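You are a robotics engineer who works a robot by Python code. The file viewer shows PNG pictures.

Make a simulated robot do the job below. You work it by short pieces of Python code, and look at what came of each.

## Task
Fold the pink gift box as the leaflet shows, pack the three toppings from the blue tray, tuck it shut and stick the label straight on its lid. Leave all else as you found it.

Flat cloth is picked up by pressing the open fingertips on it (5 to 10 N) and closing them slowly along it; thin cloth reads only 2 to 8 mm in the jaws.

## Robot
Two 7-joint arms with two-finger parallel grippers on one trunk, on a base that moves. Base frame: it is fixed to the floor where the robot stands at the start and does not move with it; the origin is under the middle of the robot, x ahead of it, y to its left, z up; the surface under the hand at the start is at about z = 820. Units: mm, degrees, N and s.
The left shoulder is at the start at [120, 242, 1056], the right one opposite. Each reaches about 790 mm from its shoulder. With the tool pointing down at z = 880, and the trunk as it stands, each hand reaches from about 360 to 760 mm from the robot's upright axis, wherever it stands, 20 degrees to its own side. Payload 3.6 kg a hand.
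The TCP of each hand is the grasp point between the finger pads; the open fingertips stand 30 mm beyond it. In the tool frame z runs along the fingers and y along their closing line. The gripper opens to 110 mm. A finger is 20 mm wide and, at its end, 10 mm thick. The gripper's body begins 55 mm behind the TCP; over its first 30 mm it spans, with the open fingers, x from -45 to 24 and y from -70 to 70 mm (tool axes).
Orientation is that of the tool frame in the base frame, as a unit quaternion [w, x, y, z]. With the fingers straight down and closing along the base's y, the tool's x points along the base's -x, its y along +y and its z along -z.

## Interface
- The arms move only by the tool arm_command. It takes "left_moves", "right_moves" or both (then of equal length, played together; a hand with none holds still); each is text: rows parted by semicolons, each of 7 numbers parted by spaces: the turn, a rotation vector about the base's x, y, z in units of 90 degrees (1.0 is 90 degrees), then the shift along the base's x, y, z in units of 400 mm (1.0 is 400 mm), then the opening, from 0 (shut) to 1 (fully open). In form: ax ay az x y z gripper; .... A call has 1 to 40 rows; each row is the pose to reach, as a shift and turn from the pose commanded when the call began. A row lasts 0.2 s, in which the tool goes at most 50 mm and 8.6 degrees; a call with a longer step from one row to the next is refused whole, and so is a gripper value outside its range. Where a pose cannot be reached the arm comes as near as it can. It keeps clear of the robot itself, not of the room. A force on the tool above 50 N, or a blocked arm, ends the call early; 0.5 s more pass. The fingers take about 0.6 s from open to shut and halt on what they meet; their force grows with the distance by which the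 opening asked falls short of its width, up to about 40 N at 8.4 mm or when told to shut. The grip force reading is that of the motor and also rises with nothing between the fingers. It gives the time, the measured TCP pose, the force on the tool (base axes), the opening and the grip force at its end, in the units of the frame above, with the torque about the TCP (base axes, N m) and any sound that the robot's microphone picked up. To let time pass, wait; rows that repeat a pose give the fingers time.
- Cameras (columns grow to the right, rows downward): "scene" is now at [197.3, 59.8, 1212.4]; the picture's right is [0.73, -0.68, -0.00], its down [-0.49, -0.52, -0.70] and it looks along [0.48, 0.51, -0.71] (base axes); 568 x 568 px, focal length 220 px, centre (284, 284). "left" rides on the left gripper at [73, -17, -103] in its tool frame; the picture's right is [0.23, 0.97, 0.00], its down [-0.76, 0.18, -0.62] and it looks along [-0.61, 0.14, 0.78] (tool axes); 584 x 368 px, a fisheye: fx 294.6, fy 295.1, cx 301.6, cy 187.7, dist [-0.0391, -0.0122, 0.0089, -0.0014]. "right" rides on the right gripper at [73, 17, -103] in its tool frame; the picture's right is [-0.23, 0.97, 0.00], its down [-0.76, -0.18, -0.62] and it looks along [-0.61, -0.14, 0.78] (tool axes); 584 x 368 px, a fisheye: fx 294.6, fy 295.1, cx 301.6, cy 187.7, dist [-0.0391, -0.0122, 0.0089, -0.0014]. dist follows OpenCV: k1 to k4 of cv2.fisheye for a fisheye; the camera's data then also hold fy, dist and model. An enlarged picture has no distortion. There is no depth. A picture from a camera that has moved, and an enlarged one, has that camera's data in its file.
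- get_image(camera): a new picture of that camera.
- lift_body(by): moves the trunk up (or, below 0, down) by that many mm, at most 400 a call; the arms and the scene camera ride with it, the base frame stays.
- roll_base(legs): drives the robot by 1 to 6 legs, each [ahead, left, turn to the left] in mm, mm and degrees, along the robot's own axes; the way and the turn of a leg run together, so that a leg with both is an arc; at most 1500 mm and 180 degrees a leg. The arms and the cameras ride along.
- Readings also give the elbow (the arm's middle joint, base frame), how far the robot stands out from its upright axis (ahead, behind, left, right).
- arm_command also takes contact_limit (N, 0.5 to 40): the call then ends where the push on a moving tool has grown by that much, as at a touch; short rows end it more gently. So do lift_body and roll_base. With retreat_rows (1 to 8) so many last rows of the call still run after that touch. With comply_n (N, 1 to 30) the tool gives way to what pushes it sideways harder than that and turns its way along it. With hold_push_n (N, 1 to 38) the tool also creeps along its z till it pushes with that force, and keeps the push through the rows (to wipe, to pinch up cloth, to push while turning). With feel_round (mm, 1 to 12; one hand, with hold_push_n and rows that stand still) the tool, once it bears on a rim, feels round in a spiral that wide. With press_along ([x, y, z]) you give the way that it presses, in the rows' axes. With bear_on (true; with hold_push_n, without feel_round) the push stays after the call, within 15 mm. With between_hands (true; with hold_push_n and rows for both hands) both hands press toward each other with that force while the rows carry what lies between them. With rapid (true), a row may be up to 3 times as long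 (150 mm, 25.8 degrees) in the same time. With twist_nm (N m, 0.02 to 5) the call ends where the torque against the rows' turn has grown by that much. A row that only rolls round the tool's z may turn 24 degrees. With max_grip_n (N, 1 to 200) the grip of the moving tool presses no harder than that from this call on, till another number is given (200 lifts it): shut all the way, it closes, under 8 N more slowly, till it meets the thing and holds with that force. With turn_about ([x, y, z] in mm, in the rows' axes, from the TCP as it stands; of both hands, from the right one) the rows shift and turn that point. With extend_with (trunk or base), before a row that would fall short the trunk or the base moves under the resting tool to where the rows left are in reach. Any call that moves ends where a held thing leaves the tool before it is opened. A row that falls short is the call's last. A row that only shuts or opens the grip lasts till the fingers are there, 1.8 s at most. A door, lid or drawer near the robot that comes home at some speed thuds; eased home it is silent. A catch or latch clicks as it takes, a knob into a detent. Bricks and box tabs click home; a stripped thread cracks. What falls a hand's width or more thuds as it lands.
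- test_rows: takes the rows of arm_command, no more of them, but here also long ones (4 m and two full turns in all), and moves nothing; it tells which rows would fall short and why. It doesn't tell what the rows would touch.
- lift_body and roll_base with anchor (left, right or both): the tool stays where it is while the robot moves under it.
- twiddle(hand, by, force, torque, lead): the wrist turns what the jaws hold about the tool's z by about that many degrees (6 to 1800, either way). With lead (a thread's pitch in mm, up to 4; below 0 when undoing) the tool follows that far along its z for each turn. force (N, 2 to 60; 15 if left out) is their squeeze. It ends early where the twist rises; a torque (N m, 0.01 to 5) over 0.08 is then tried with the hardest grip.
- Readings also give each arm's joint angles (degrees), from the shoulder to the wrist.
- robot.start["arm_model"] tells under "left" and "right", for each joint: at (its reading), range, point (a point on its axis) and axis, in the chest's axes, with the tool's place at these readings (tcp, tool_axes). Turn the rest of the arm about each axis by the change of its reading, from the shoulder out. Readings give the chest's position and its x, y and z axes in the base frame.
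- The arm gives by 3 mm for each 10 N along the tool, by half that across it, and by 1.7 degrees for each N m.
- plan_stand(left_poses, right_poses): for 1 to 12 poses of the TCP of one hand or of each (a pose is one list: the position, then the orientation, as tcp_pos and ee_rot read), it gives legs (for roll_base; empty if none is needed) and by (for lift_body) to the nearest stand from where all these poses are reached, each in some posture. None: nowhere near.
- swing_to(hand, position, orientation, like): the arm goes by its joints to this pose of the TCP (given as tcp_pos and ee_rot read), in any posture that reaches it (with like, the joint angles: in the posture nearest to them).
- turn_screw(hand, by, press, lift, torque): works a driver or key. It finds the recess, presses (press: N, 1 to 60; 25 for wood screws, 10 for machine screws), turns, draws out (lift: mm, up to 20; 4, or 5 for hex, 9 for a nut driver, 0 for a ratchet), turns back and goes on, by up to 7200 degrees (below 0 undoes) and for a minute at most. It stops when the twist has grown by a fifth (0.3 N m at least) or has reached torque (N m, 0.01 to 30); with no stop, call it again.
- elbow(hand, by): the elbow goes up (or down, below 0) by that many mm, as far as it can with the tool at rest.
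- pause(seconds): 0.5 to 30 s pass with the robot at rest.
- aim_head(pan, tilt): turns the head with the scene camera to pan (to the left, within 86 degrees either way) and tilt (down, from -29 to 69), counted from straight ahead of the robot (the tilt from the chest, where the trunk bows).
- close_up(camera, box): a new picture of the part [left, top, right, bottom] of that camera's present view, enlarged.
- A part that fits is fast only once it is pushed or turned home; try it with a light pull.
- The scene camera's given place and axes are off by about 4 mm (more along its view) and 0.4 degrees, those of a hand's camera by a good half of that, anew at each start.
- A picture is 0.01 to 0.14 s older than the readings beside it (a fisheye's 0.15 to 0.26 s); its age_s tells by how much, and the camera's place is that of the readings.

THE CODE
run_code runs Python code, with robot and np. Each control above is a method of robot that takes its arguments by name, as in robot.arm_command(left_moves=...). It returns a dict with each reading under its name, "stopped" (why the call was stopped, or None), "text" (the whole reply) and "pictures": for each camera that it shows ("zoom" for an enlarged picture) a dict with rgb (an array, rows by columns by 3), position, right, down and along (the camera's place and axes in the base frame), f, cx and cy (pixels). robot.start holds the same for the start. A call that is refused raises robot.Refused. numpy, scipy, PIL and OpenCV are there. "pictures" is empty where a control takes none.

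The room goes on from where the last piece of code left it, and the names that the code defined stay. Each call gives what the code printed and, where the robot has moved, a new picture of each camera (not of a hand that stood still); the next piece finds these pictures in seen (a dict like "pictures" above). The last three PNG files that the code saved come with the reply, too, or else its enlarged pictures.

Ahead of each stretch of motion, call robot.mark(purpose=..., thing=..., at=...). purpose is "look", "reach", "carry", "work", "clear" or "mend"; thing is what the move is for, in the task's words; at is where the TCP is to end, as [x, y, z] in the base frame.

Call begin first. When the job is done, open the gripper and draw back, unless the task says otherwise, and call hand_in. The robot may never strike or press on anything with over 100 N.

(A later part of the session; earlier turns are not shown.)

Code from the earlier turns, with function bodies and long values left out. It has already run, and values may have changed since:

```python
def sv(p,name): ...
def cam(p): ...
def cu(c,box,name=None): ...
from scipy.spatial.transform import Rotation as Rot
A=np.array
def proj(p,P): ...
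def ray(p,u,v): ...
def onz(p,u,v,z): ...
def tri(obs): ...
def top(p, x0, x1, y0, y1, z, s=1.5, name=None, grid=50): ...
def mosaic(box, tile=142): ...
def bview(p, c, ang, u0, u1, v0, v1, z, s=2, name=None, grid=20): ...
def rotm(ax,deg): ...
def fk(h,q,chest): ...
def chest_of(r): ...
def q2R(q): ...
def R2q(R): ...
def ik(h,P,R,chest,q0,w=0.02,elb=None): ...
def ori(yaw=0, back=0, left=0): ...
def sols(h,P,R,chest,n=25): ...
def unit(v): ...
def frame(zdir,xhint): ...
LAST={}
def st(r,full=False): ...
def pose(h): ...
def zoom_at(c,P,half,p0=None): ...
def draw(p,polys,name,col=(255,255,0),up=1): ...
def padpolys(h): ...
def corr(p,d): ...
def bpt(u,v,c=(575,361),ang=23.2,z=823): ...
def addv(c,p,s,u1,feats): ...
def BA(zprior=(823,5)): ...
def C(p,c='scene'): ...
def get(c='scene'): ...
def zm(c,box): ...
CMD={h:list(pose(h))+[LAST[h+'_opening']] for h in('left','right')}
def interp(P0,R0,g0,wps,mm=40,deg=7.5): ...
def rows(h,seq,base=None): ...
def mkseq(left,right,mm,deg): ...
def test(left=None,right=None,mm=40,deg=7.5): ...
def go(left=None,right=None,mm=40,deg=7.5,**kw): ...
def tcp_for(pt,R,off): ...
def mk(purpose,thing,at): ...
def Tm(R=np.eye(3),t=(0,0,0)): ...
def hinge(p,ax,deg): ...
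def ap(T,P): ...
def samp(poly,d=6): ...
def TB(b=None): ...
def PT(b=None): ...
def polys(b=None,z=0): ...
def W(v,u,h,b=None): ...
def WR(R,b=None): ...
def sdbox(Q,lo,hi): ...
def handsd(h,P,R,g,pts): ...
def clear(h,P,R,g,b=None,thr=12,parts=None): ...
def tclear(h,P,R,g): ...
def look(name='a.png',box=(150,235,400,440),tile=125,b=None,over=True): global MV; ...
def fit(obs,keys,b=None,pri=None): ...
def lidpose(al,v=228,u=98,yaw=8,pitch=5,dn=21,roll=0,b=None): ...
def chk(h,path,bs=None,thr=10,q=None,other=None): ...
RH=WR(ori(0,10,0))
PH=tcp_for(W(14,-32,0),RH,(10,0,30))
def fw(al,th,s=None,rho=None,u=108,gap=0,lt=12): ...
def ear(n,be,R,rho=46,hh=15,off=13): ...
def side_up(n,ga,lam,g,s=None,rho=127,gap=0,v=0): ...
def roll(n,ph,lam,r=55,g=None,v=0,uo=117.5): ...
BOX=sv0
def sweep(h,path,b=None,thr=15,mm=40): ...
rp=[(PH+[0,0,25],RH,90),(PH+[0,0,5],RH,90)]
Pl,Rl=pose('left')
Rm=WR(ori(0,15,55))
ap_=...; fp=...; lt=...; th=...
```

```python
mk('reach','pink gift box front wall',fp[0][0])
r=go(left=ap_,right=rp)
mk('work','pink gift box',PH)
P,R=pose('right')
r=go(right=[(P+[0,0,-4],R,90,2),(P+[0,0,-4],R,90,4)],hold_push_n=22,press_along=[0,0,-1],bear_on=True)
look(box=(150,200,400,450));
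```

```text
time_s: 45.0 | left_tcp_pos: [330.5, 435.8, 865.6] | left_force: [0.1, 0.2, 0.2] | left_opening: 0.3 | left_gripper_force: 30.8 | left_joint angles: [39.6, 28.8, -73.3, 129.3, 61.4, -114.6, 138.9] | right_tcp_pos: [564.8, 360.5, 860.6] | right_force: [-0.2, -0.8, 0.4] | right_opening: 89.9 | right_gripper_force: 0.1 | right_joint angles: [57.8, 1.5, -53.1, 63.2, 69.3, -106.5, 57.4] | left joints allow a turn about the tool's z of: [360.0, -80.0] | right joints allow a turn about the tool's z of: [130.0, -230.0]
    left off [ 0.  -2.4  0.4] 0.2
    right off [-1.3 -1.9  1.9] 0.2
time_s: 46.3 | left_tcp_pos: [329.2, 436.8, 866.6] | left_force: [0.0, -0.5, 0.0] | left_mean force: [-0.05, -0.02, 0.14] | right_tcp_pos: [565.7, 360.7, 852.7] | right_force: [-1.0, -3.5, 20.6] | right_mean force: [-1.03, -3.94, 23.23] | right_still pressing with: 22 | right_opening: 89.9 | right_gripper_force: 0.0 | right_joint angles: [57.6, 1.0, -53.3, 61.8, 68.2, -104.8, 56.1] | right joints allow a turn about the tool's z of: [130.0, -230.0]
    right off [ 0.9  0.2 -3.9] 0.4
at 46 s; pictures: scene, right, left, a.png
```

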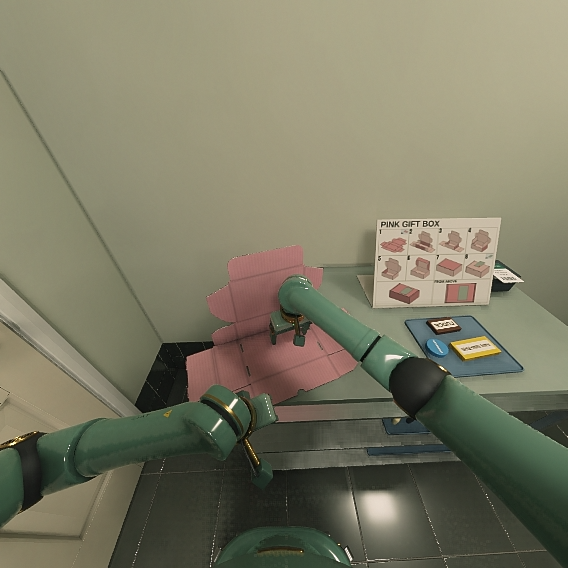

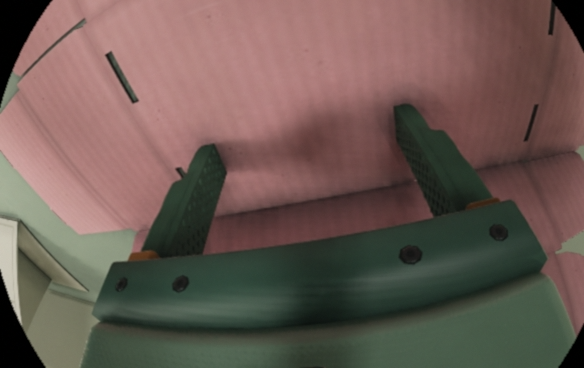

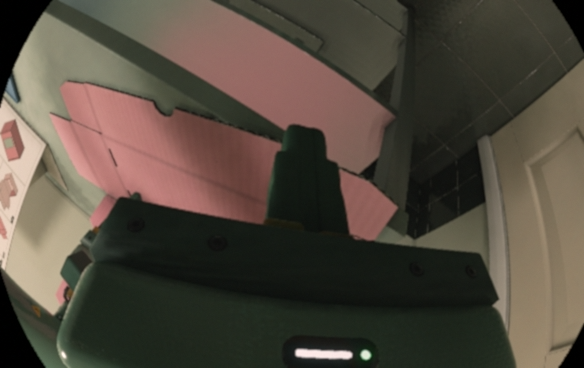

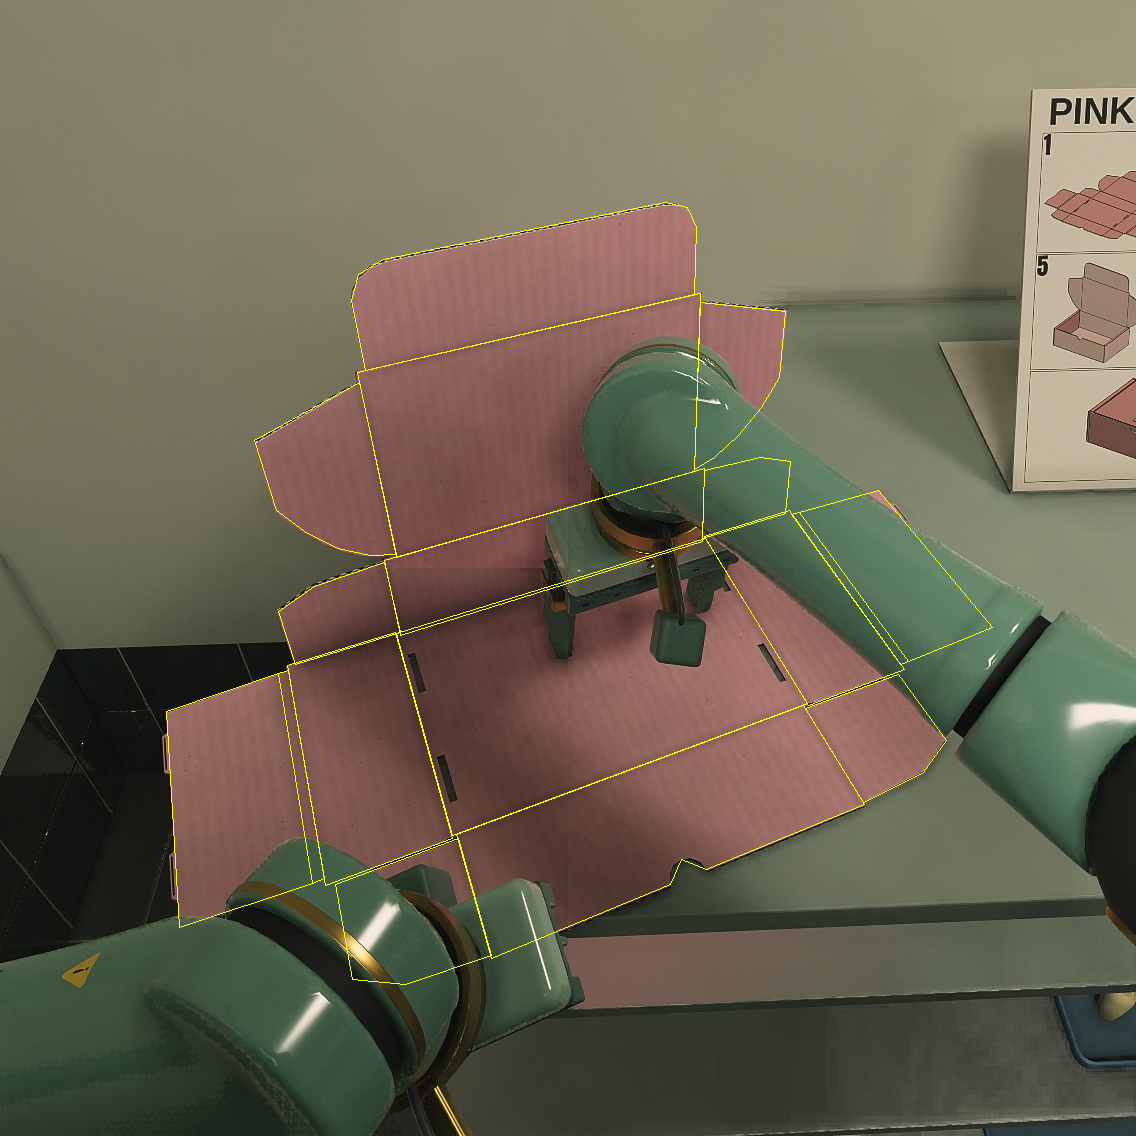

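```python
TRK={h:None for h in('left','right')}
def base_of(h):
    if TRK[h] is not None and np.linalg.norm(TRK[h][0]-pose(h)[0])<3.5:return TRK[h]
    return pose(h)
def mkseq(left,right,mm,deg):
    S={}
    for h,w in(('left',left),('right',right)):
        if w is not None:S[h]=interp(*base_of(h),CMD[h][2],w,mm,deg)
    n=max(len(s) for s in S.values())
    for h in S:S[h]+= [S[h][-1]]*(n-len(S[h]))
    return S
def test(left=None,right=None,mm=40,deg=7.5):
    S=mkseq(left,right,mm,deg);t=robot.test_rows(**{h+'_moves':rows(h,S[h],base_of(h)) for h in S})['text'];print(len(list(S.values())[0]),'rows:',t);return t
def go(left=None,right=None,mm=40,deg=7.5,**kw):
    S=mkseq(left,right,mm,deg)
    r=robot.arm_command(**{h+'_moves':rows(h,S[h],base_of(h)) for h in S},**kw)
    for h in S:
        CMD[h]=list(S[h][-1]);TRK[h]=None if(r['stopped'] or 'hold_push_n' in kw or 'comply_n' in kw) else S[h][-1][:2]
    LAST.update({k:v for k,v in r.items() if k not in('pictures','text')})
    skip=['trunk travel','stands out','chest','head pan','left_elbow','right_elbow','robot x','left_ee','right_ee','left_ft','right_ft','left joints allow','right joints allow']+[h+k for h in('left','right') if h not in S for k in('_joint','_gripper')]
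    print(' | '.join(l for l in r['text'].split('\n') if not any(l.startswith(k) for k in skip)))
    for h in S:
        P,R=pose(h);print('   ',h,'off',np.round(P-S[h][-1][0],1),round(np.degrees(np.linalg.norm(Rot.from_matrix(R@S[h][-1][1].T).as_rotvec())),1))
    return r
mk('work','pink gift box front wall',fp[4][0])
r=go(left=[(*fp[1],4),(*fp[2],2),(*fp[3],2),(*fp[4],2)])
look(box=(150,200,400,450),b=dict(BOX,F=42));
```

```text
time_s: 48.7 | left_tcp_pos: [362.0, 434.5, 874.4] | left_force: [-4.0, -0.5, -2.1] | left_opening: 0.3 | left_gripper_force: 31.1 | left_joint angles: [38.0, 22.0, -74.3, 124.8, 52.0, -128.6, 141.1] | right_tcp_pos: [565.5, 360.8, 853.4] | right_force: [1.5, -3.1, 21.8] | right_still pressing with: 22 | right_opening: 89.9
    left off [-2.9  0.3 -0.2] 0.5
at 49 s; pictures: scene, left, a.png
```

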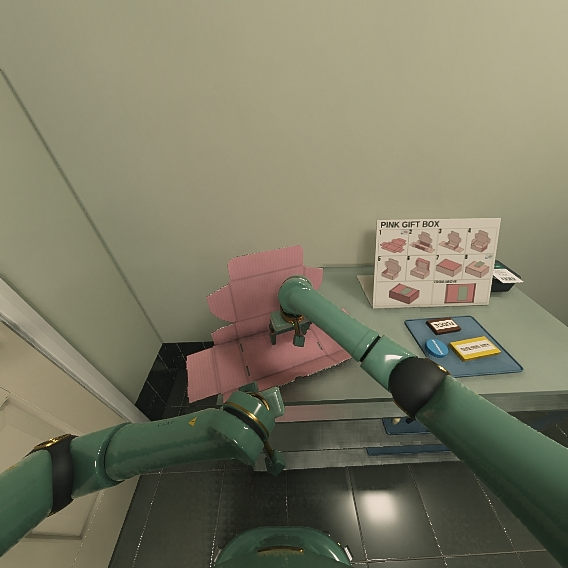

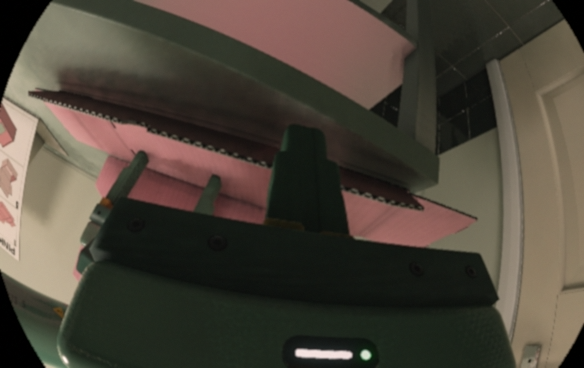

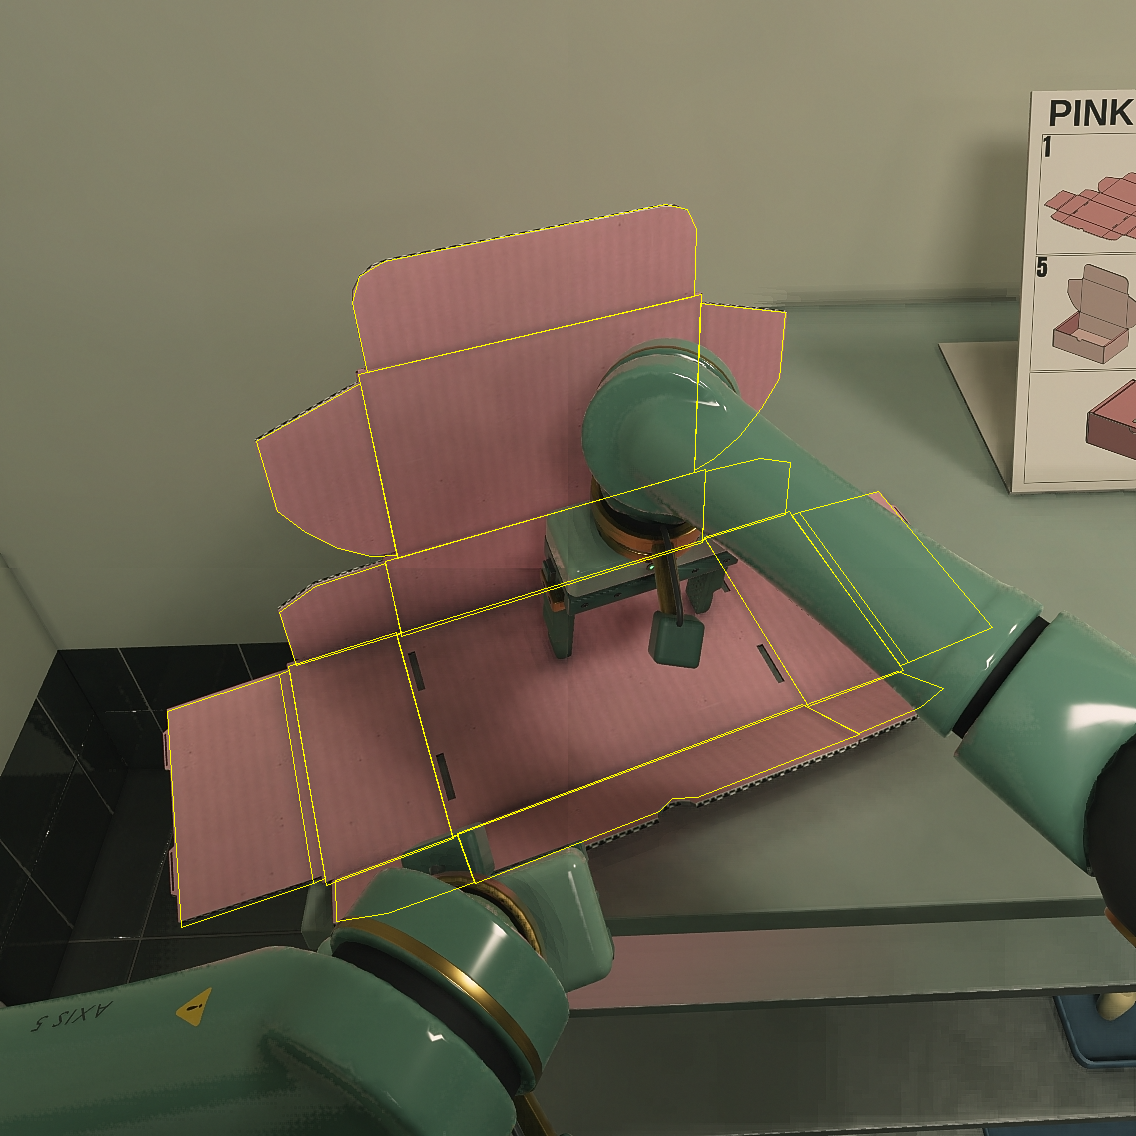

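```python
fq=[fw(60,28,rho=59,u=100),fw(80,22,rho=57,u=97),fw(100,19,rho=56,u=95),fw(120,15,rho=55,u=95),fw(141,12,rho=55,u=95)]
mk('work','pink gift box front wall',fq[-1][0])
r=go(left=fq,mm=12)
look(box=(150,200,400,450),b=dict(BOX,F=140));
draw(get('left'),polys(dict(BOX,F=140)),'b.png',up=2)
```

```text
time_s: 50.9 | left_tcp_pos: [453.7, 462.1, 887.9] | left_force: [-7.9, -2.5, 6.1] | left_opening: 0.3 | left_gripper_force: 31.2 | left_joint angles: [45.8, 23.6, -56.7, 108.2, 75.2, -115.7, 119.8] | right_tcp_pos: [565.4, 360.8, 853.5] | right_force: [3.5, -1.6, 19.5] | right_still pressing with: 22 | right_opening: 89.9
    left off [-2.2 -0.8  4.4] 0.3
at 51 s; pictures: scene, left, a.png, b.png
```

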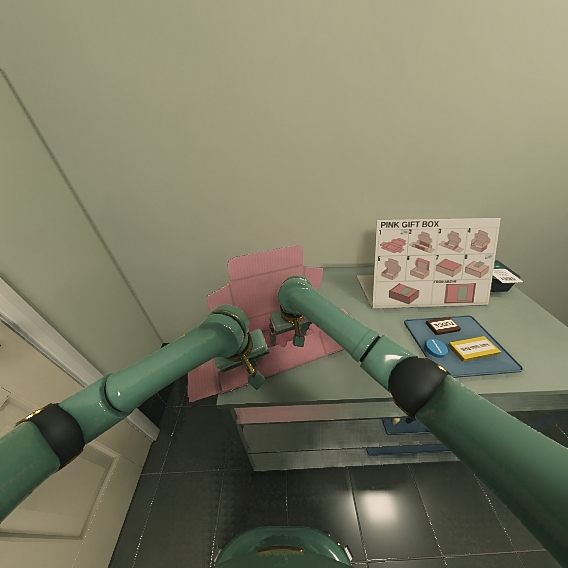

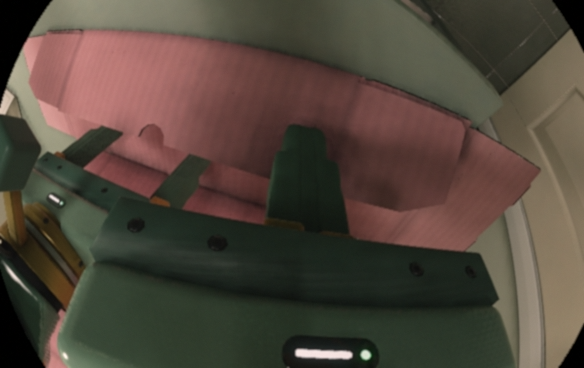

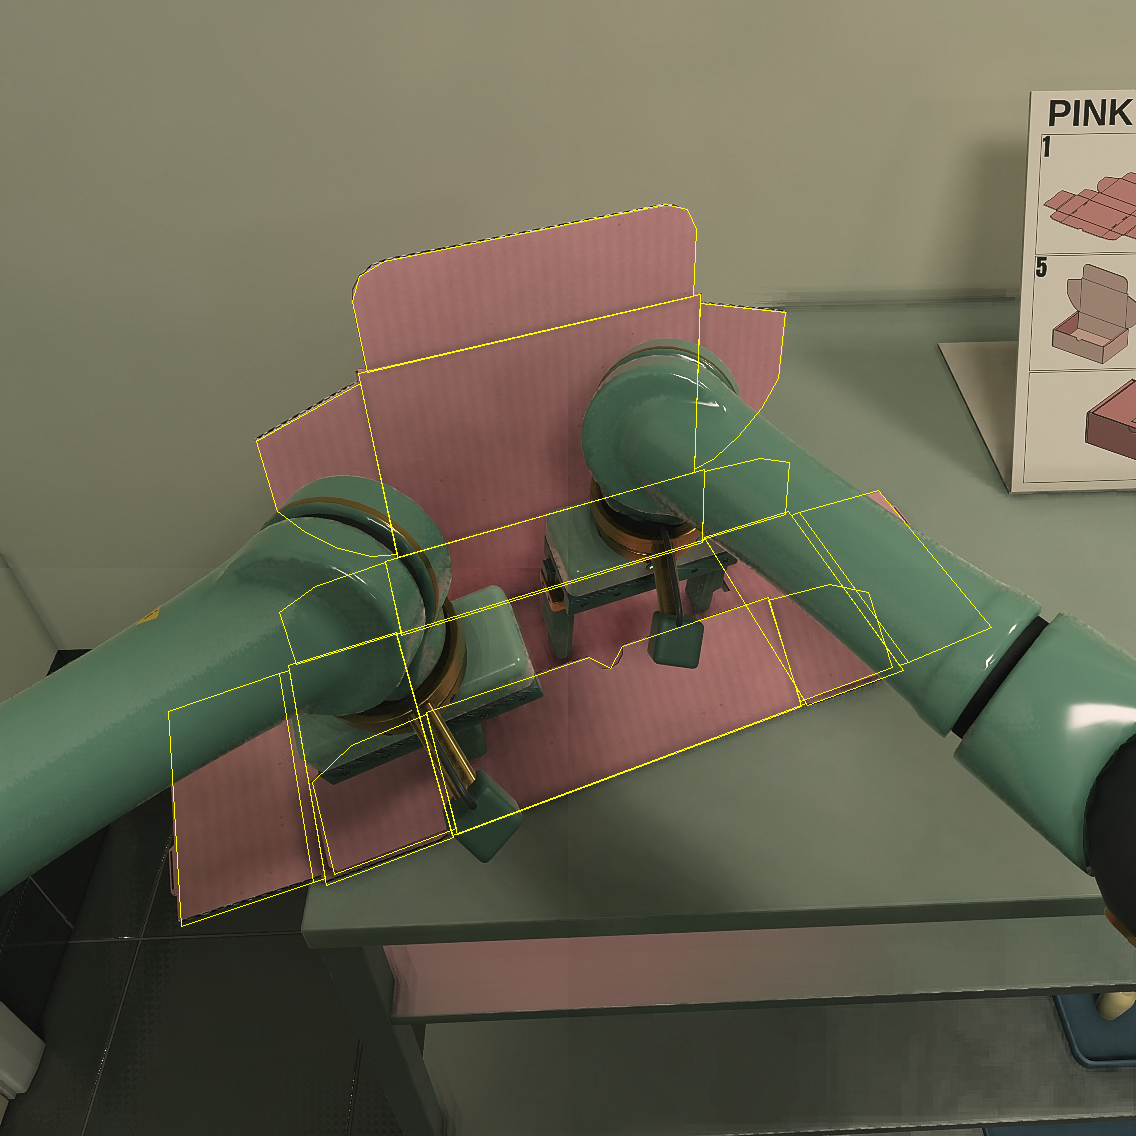

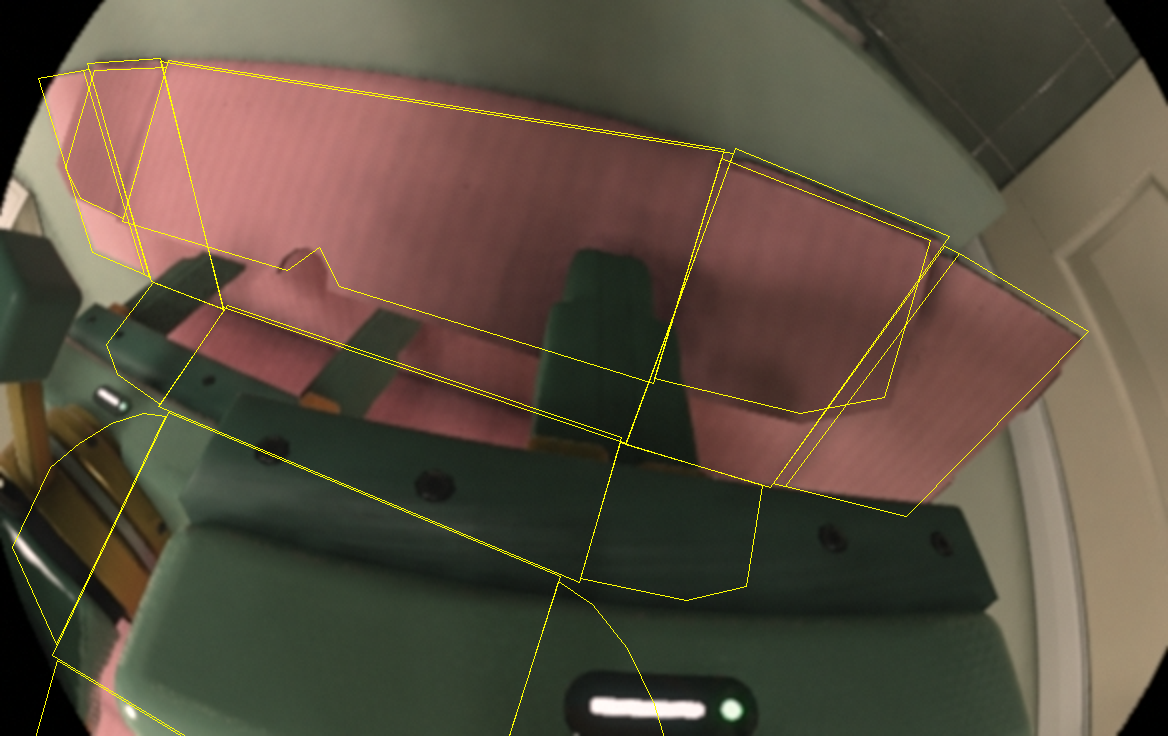

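```python
def ear(n,be,R,rho=46,hh=16,off=12):
    s_=1 if n[2]=='L' else -1;sv_=-1 if n[1]=='F' else 1
    T=PT(dict(BOX,**{n:be}))[n];p=ap(T,[sv_*(74+hh),s_*(112.7+rho),-3-off]);p[2]=BOX['z']+hh
    return p-30*R[:,2],R,0
mk('work','pink gift box front wall',fq[-1][0])
r=go(left=[fw(145,12,rho=55,u=95)])
BOX['F']=87
e0=ear('eFL',0,WR(ori(0,8,10)),off=20,hh=22)
mk('reach','pink gift box left front ear',e0[0])
r=go(left=[fw(125,14,rho=54,u=95),fw(105,14,rho=52,u=97),fw(85,12,rho=48,u=105,gap=4),e0],mm=22)
look(box=(150,200,400,450));
```

```text
time_s: 51.7 | left_tcp_pos: [454.5, 463.0, 883.9] | left_force: [-12.2, -2.4, 17.3] | left_opening: 0.3 | left_gripper_force: 31.2 | left_joint angles: [45.6, 23.4, -56.7, 107.4, 74.1, -114.8, 119.0] | right_tcp_pos: [565.4, 360.8, 853.5] | right_force: [4.2, -1.2, 19.2] | right_still pressing with: 22 | right_opening: 89.9
    left off [-3.7 -0.7  3.4] 0.2
time_s: 53.7 | left_tcp_pos: [389.1, 505.4, 867.3] | left_force: [0.8, 0.6, -0.2] | left_opening: 0.3 | left_gripper_force: 30.9 | left_joint angles: [38.9, 33.3, -57.2, 120.4, 78.6, -117.9, 127.2] | right_tcp_pos: [565.6, 360.9, 853.4] | right_force: [0.0, -2.2, 21.3] | right_still pressing with: 22 | right_opening: 89.9
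    left off [ 4.9  3.  -6.4] 0.5
at 54 s; pictures: scene, left, a.png
```

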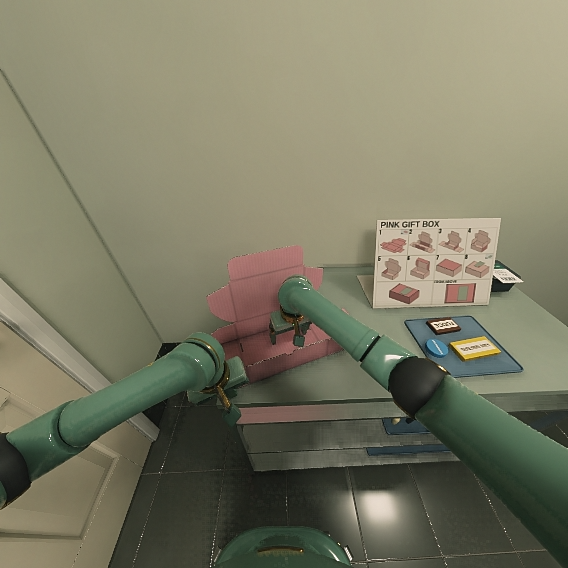

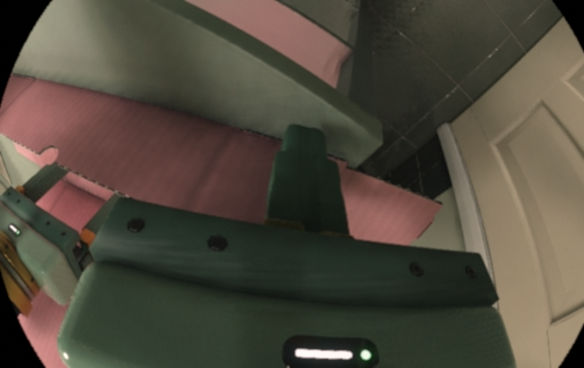

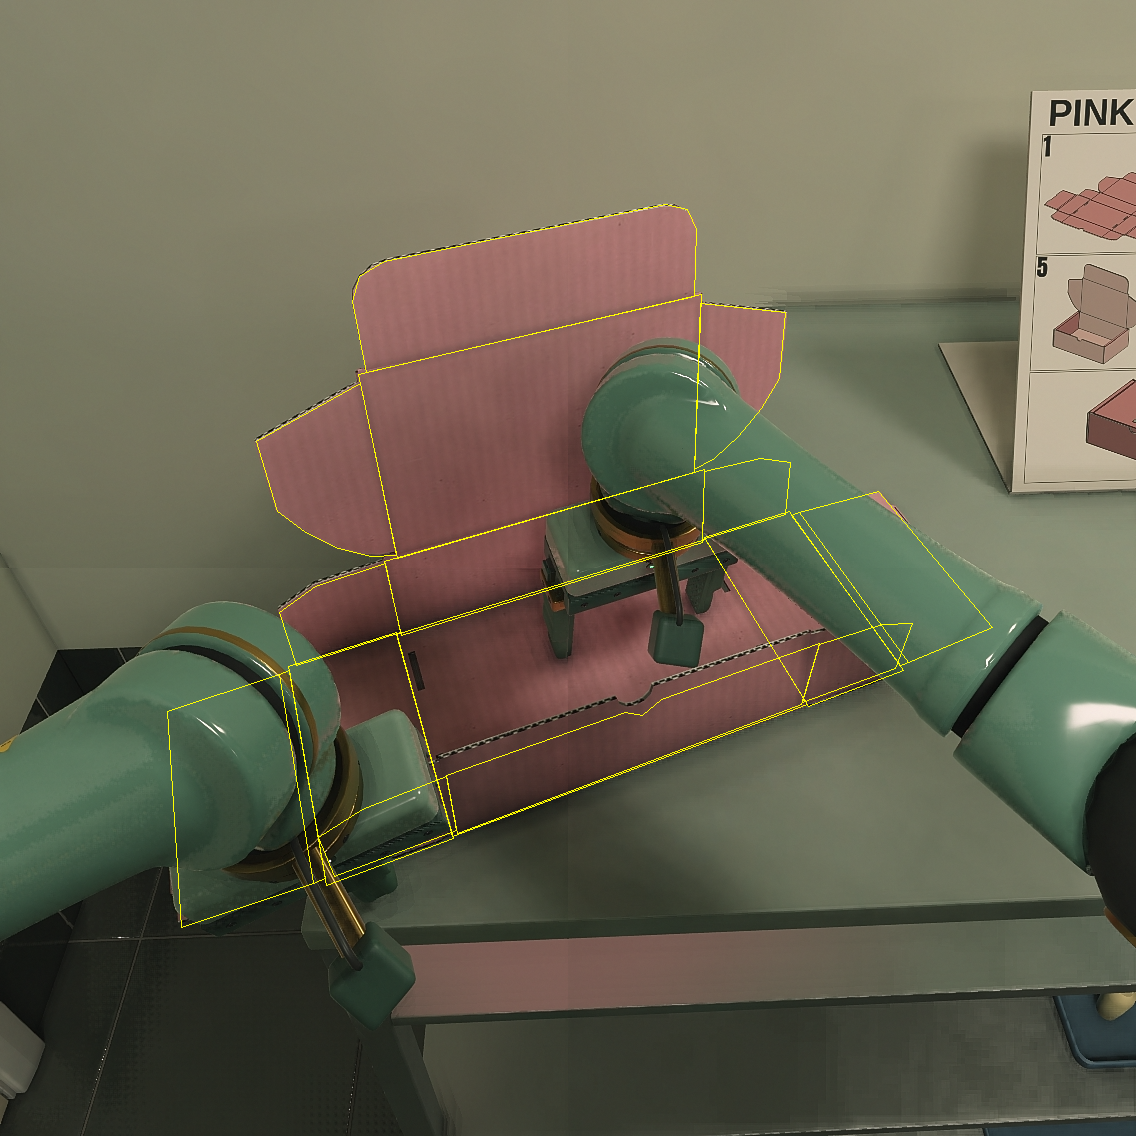

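```python
def base_of(h):
    if TRK[h] is not None and np.linalg.norm(TRK[h][0]-pose(h)[0])<15:return TRK[h]
    return pose(h)
TRK['left']=None
BOX=fit([(MV,'F',(-144.4,11,-1.4),(617,698)),(MV,'F',(-144.4,-11,-1.4),(652,685)),(MV,'base',(39.3,109.3),(417,671)),(MV,'fR',(261,-166),(786,311)),(MV,'fL',(261,166),(257,440)),(MV,'IR',(69,-262.5),(878,492))],['F','x','y','a','B'])
Re=WR(ori(0,6,8))
eb=[0,20,40,60,80,100,116,130]
ep=[ear('eFL',b,Re,hh=20) for b in eb]
chk('left',ep,[dict(eFL=b,F=92) for b in eb],other=('right',*pose('right'),90))
test(left=ep)
```

```text
{'F': 95.7, 'x': 538.0, 'y': 386.4, 'a': 20.7, 'B': 84.9} res [ 0.  -0.3  0.6  0.  -0.2  0.  -0.3  0.8 -0.8 -0.3  0.6 -0.5]
0 {'eFL': 0, 'F': 92} [397. 507. 872.] [  41   33  -57  118   83 -120  126] 0 elb [ 233.  773. 1002.] {'f+:eFL': 0.9, 'f-:eFL': 1.5} {} {}
1 {'eFL': 20, 'F': 92} [412. 515. 872.] [  42   33  -56  115   84 -118  123] 0 elb [ 235.  775. 1004.] {'f+:eFL': 2.8, 'f-:eFL': -0.7} {} {}
2 {'eFL': 40, 'F': 92} [429. 517. 872.] [  43   32  -55  112   84 -117  120] 0 elb [ 241.  770. 1006.] {'f+:eFL': 4.5, 'f-:eFL': -0.4} {} {}
3 {'eFL': 60, 'F': 92} [445. 513. 872.] [  45   30  -54  108   84 -117  118] 0 elb [ 249.  761. 1007.] {'f+:eFL': 7.4, 'f-:eFL': -0.3} {} {}
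4 {'eFL': 80, 'F': 92} [459. 504. 872.] [  46   27  -55  104   83 -117  117] 0 elb [ 259.  749. 1008.] {'f-:eFL': 1.0} {} {}
5 {'eFL': 100, 'F': 92} [469. 491. 872.] [  47   25  -55  101   82 -117  116] 0 elb [ 267.  734. 1008.] {'f-:eFL': -0.9} {} {}
6 {'eFL': 116, 'F': 92} [473. 478. 872.] [  48   22  -56   99   82 -117  117] 0 elb [ 273.  723. 1008.] {'f+:eFL': 8.4, 'f-:eFL': -2.0} {} {}
7 {'eFL': 130, 'F': 92} [474. 467. 872.] [  49   21  -56   98   81 -117  117] 0 elb [ 276.  713. 1008.] {'f+:eFL': 6.4, 'f-:eFL': -3.8} {} {}
8 rows: every row is in reach
at 54 s; pictures: scene
```

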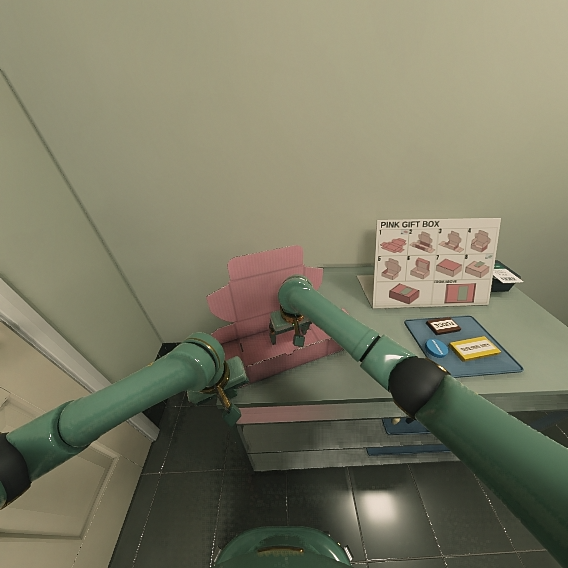

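```python
eb=[0,20,40,60,80,100,115,127]
ep=[ear('eFL',b,Re,hh=20) for b in eb]
mk('work','pink gift box left front ear',ep[-1][0])
r=go(left=ep)
draw(get('left'),polys(dict(BOX,eFL=130,F=92)),'b.png',up=2)
Rb=WR(ori(0,0,30))
w=[ear('eFL',100,Re,hh=24),ear('eFL',70,Re,hh=34,off=18),(W(10,200,80),Rb,0)]
mk('reach','pink gift box left back ear',w[-1][0])
r=go(left=w,mm=30)
look(box=(150,200,400,450),b=dict(BOX,eFL=85,F=92));
```

```text
time_s: 55.7 | left_tcp_pos: [474.4, 469.2, 870.8] | left_force: [-0.2, 2.1, -0.3] | left_opening: 0.3 | left_gripper_force: 31.1 | left_joint angles: [49.3, 21.3, -56.9, 97.7, 81.8, -116.7, 117.6] | right_tcp_pos: [567.1, 361.0, 853.1] | right_force: [4.3, -3.7, 23.0] | right_still pressing with: 22 | right_opening: 89.7
    left off [ 0.3 -0.  -1.1] 0.3
time_s: 57.7 | left_tcp_pos: [478.2, 576.4, 901.8] | left_force: [-0.9, 0.1, 1.1] | left_opening: 0.3 | left_gripper_force: 30.5 | left_joint angles: [36.0, 40.9, -34.3, 104.7, 95.1, -94.3, 86.1] | right_tcp_pos: [567.1, 361.0, 853.1] | right_force: [4.3, -3.1, 21.5] | right_still pressing with: 22 | right_opening: 89.7
    left off [ 1.6 -0.6 -0.6] 0.6
at 58 s; pictures: scene, left, b.png, a.png
```

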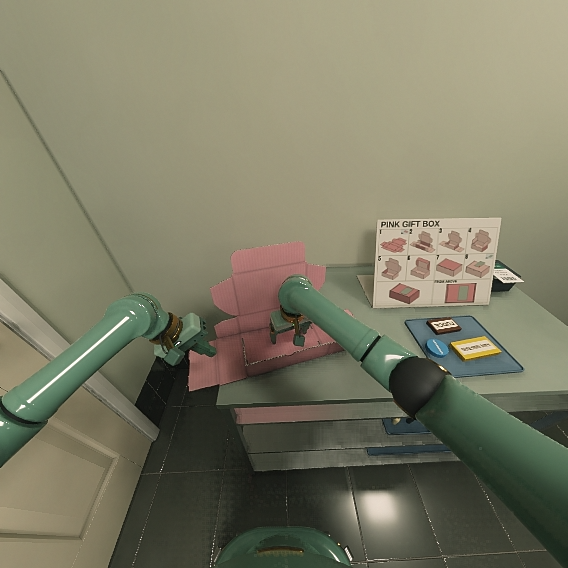

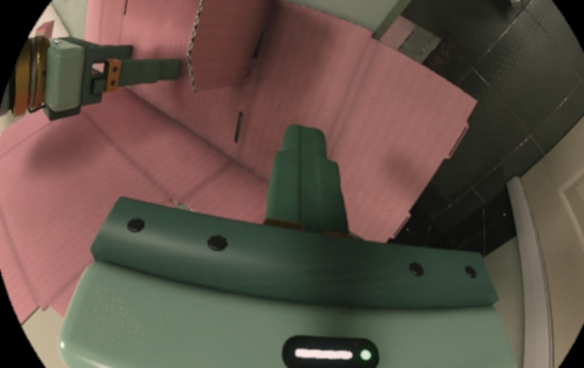

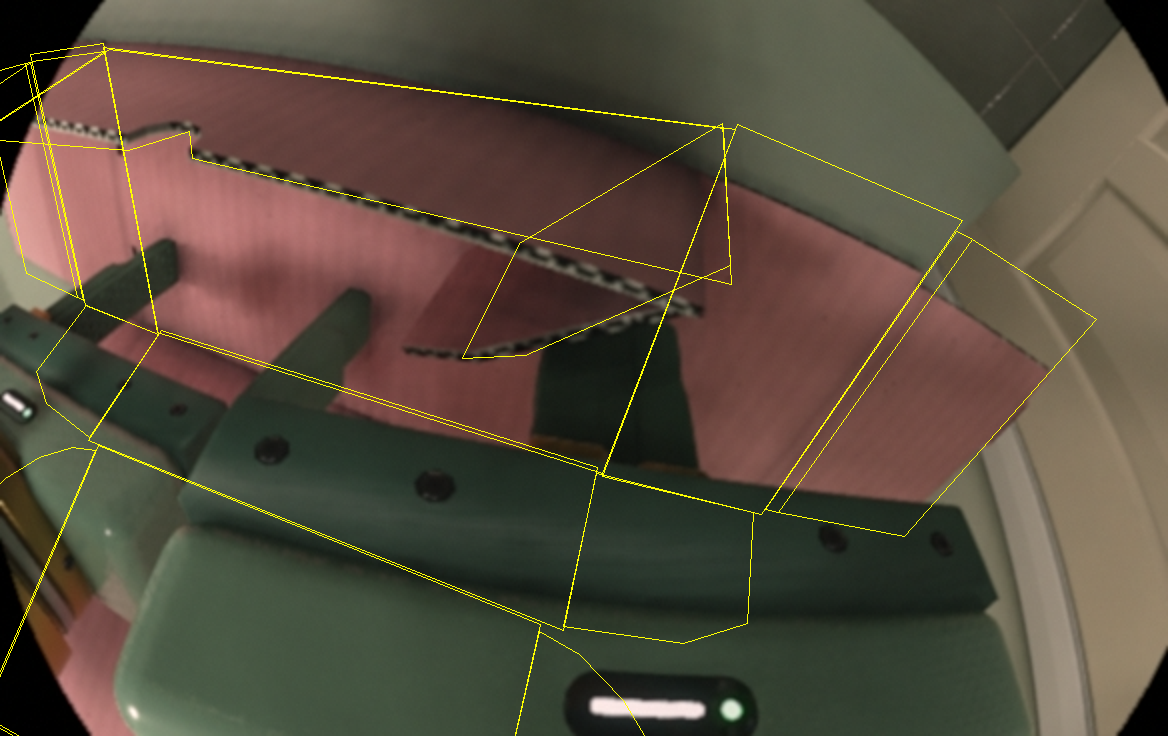

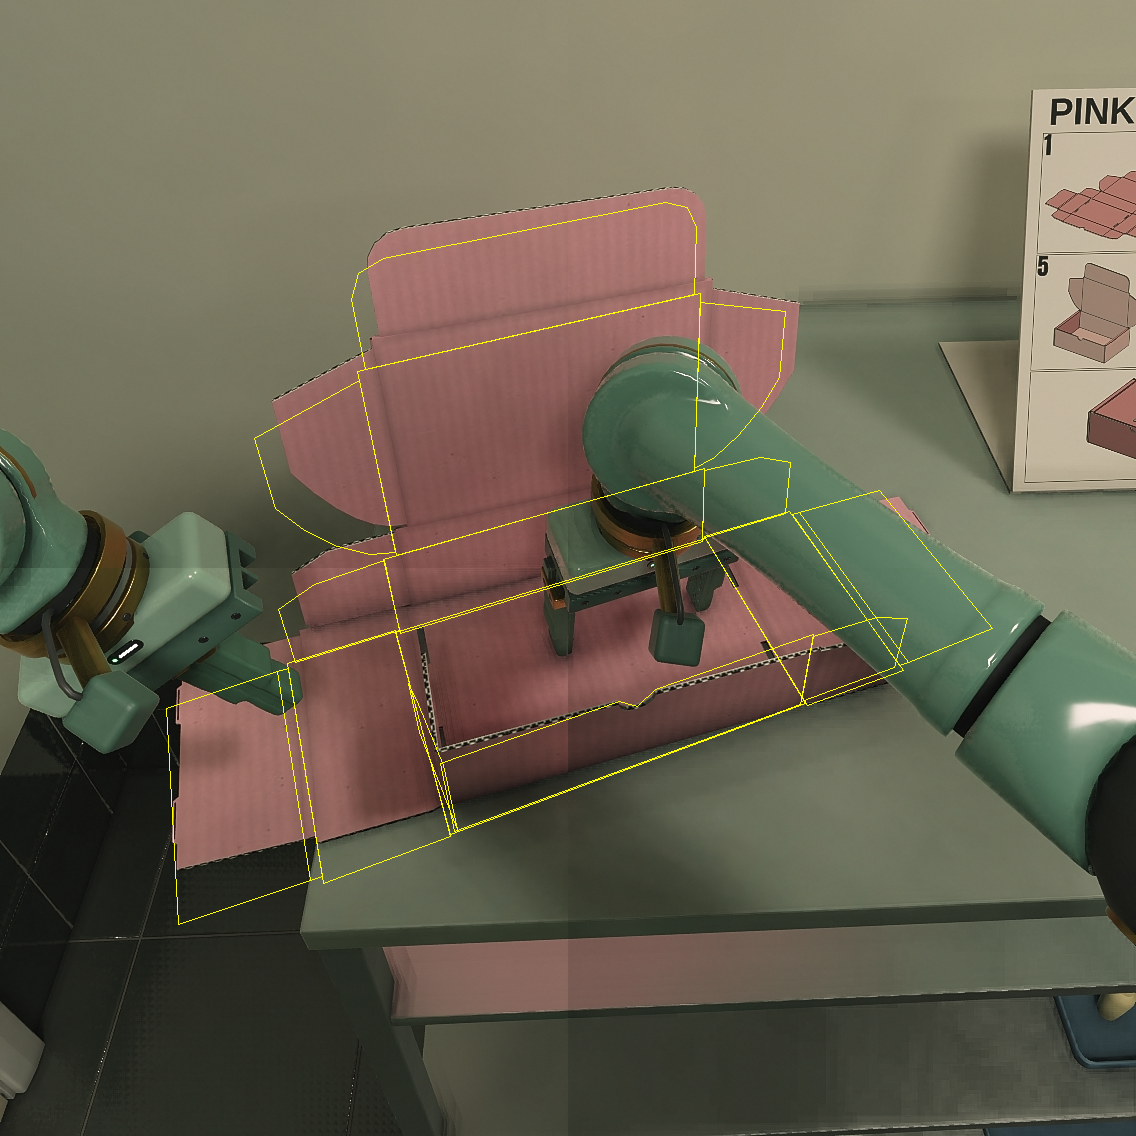

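```python
BOX=fit([(MV,'F',(-144.4,11,-1.4),(619,703)),(MV,'F',(-144.4,-11,-1.4),(655,694)),(MV,'F',(-144.4,112.7,-1.4),(441,750)),(MV,'fR',(261,-166),(799,303)),(MV,'fL',(261,166),(274,402)),(MV,'IR',(69,-262.5),(899,498)),(MV,'SL',(-75.5,187),(316,840)),(MV,'IL',(-69,262.5),(177,868)),(MV,'eBL',(127.5,182),(293,573)),(MV,'eFL',(-127.5,182,-1.4),(423,652)),(MV,'base',(39.3,109.3),(423,644))],['F','x','y','a','B','eFL'])
Lz=get('left');draw(Lz,polys(),'b.png',up=2)
p=zm('scene',[215,320,275,390]);draw(p,polys(z=-1.4),'a.png',up=2)
P,R=pose('right');print(ap(np.linalg.inv(TB()),P+R@A([10,50,30])),ap(np.linalg.inv(TB()),P+R@A([10,-50,30])))
```

```text
{'F': 83.6, 'x': 549.6, 'y': 384.6, 'a': 16.2, 'B': 82.6, 'eFL': 92.0} res [-0.3  0.   0.5 -0.6 -2.5  0.8  0.6  0.9 -0.1 -1.2 -0.3 -1.1  1.   0.3
  0.4  0.1  0.   0.1  0.1  0.5  0.6 -0. ]
[ 2.06621962 21.9943091  -0.65300468] [  9.73942233 -77.71084293  -0.58503458]
at 58 s; pictures: b.png, a.png
```

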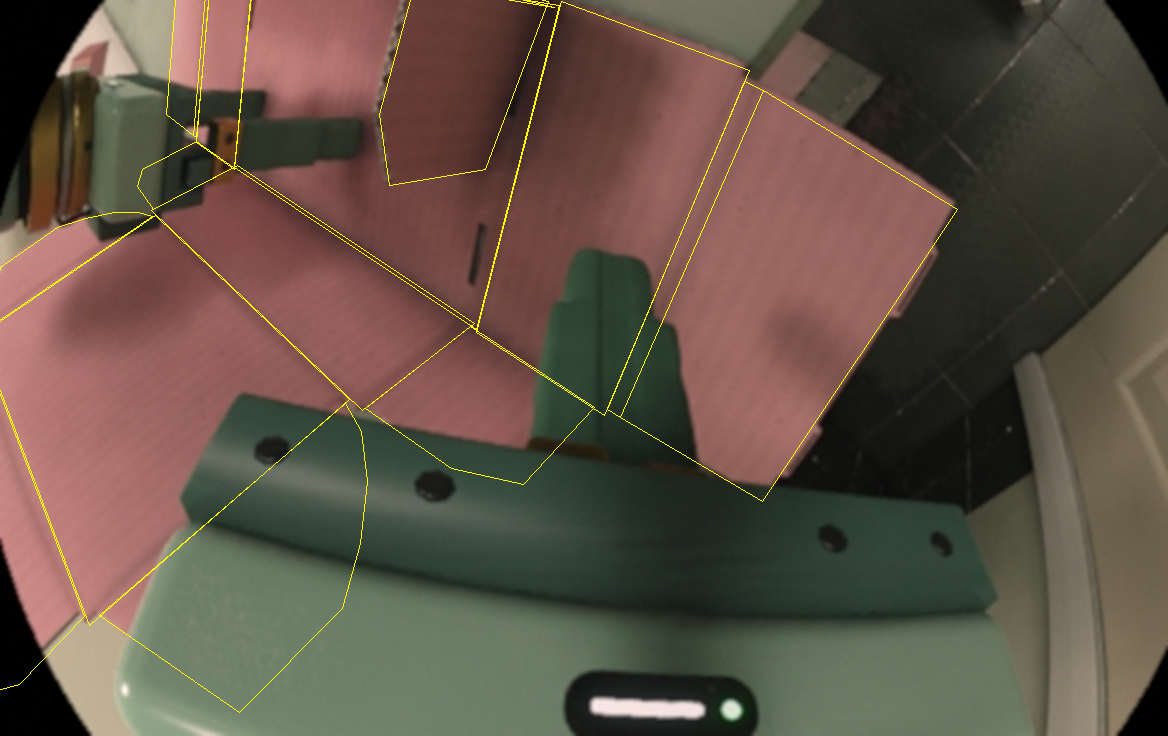

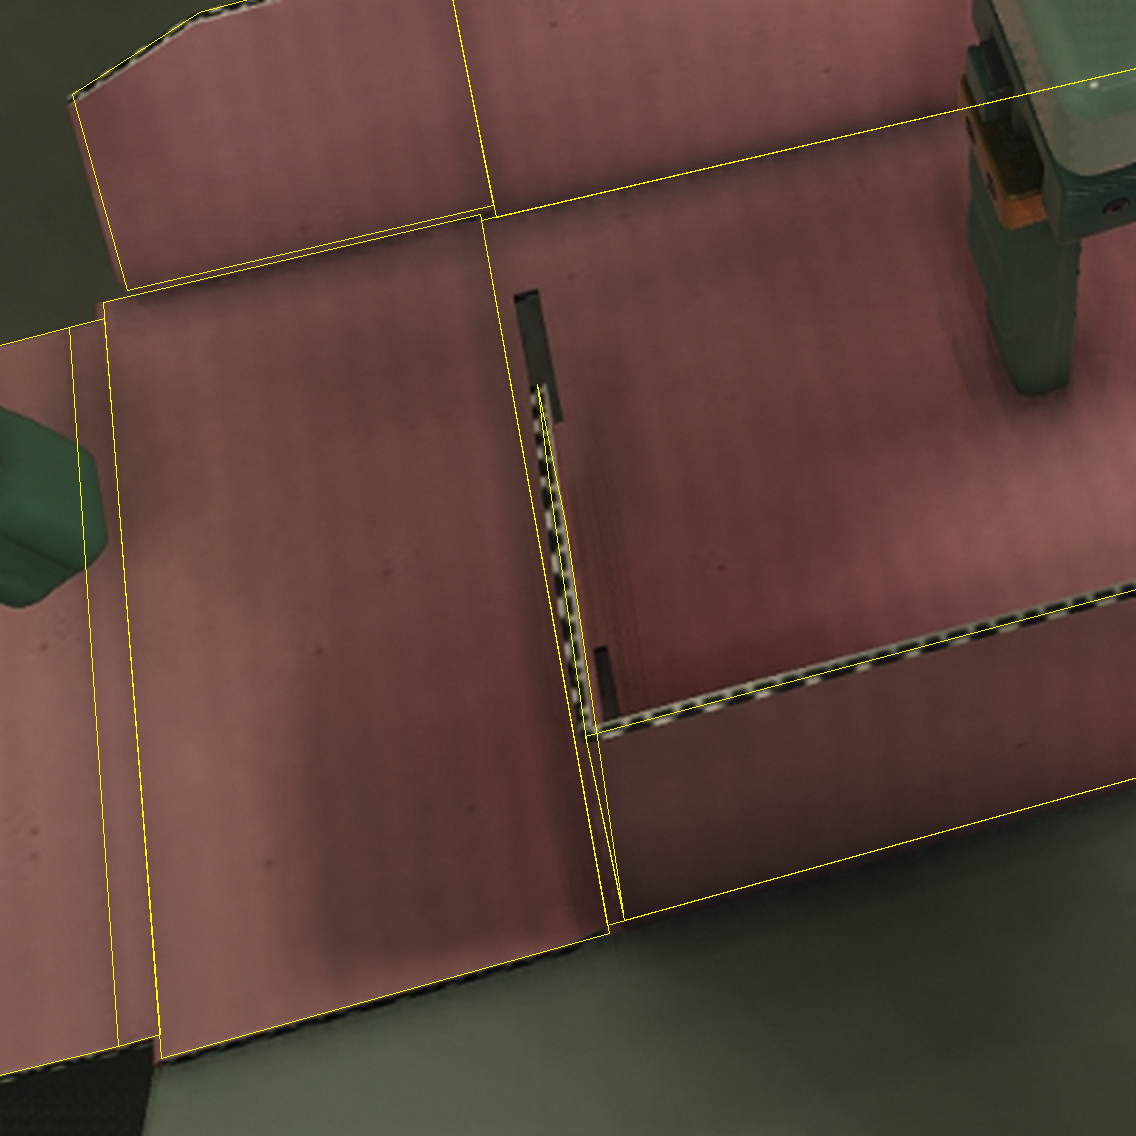

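```python
def ear(n,be,R,rho=52,hh=16,gap=0):
    s_=1 if n[2]=='L' else -1;sv_=-1 if n[1]=='F' else 1
    T=PT(dict(BOX,**{n:be}))[n];nrm=T[:3,2]
    off=max(nrm@(R@A([a,b,0])) for a in(-10,10) for b in(-10,10))
    p=ap(T,[sv_*(74+hh),s_*(112.7+rho),-3-off-gap]);p[2]=BOX['z']+hh
    return p-30*R[:,2],R,0
eb=[(0,50,0,8),(0,50,0,0),(20,48,0,0),(40,45,2,0),(60,42,4,0),(80,38,6,0),(100,32,8,0),(117,28,8,0),(133,25,8,0)]
ep=[ear('eBL',b,WR(ori(0,bk,l)),gap=g,rho=46 if b<30 else 52) for b,l,bk,g in eb]
chk('left',ep,[dict(eBL=b[0]) for b in eb],other=('right',*pose('right'),90))
R50=ep[0][1]
ap_=[(W(60,228,62),WR(ori(0,0,45)),0),(W(100,222,44),R50,0),ep[0]]
sweep('left',ap_);test(left=ap_+ep[1:])
```

```text
0 {'eBL': 0} [592. 586. 858.] [ 44  23 -23  59 105 -87  40] 0 elb [ 263.  739. 1004.] {'f+:eBL': 5.2, 'f-:eBL': 2.9} {} {}
1 {'eBL': 0} [584. 584. 858.] [ 43  24 -23  62 105 -87  42] 0 elb [255. 743. 999.] {'f+:eBL': -2.4, 'f-:eBL': -4.4, 'f+:SL': 8.8} {'f+': 19.4} {}
2 {'eBL': 20} [569. 581. 858.] [ 40  26 -24  69 103 -87  46] 0 elb [243. 752. 994.] {'f+:eBL': 3.5, 'f-:eBL': 1.1, 'f+:SL': 8.6} {'f+': 18.4} {}
3 {'eBL': 40} [549. 575. 860.] [ 36  28 -25  79  98 -85  53] 0 elb [223. 764. 986.] {'f+:eBL': 6.1, 'f-:eBL': 0.6, 'f+:SL': 8.7} {'f+': 15.8, 'f-': 19.1} {}
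4 {'eBL': 60} [537. 559. 861.] [ 34  29 -26  86  92 -83  60] 0 elb [214. 764. 980.] {'f+:eBL': 7.5, 'f-:eBL': 2.5, 'f+:SL': 8.9} {'f+': 11.8, 'f-': 18.4} {}
5 {'eBL': 80} [530. 537. 862.] [ 34  27 -29  90  84 -84  68] 0 elb [215. 757. 976.] {'f+:eBL': 8.2, 'f-:eBL': 0.4, 'f+:SL': 9.3} {'f+': 12.1, 'f-': 18.1} {}
6 {'eBL': 100} [532. 515. 864.] [ 36  25 -33  92  77 -88  77] 0 elb [228. 741. 977.] {'f+:eBL': 8.5, 'f-:eBL': 1.2, 'f+:SL': 9.6} {'f+': 12.5, 'f-': 17.9} {}
7 {'eBL': 117} [537. 500. 865.] [ 39  22 -36  90  75 -93  81] 0 elb [244. 726. 981.] {'f+:eBL': 7.7, 'f-:eBL': 1.4} {'f+': 14.6, 'f-': 18.3} {}
8 {'eBL': 133} [545. 488. 865.] [ 42  19 -38  87  73 -95  83] 0 elb [258. 711. 987.] {'f+:eBL': 6.4, 'f-:eBL': 2.1} {'f+': 13.6, 'f-': 18.9} {}
left sweep {'f-:eBL': (2.9, 10), 'f+:eBL': (5.2, 10), 'f+:SL': (13.2, 10)}
15 rows: every row is in reach
at 58 s; pictures: scene
```

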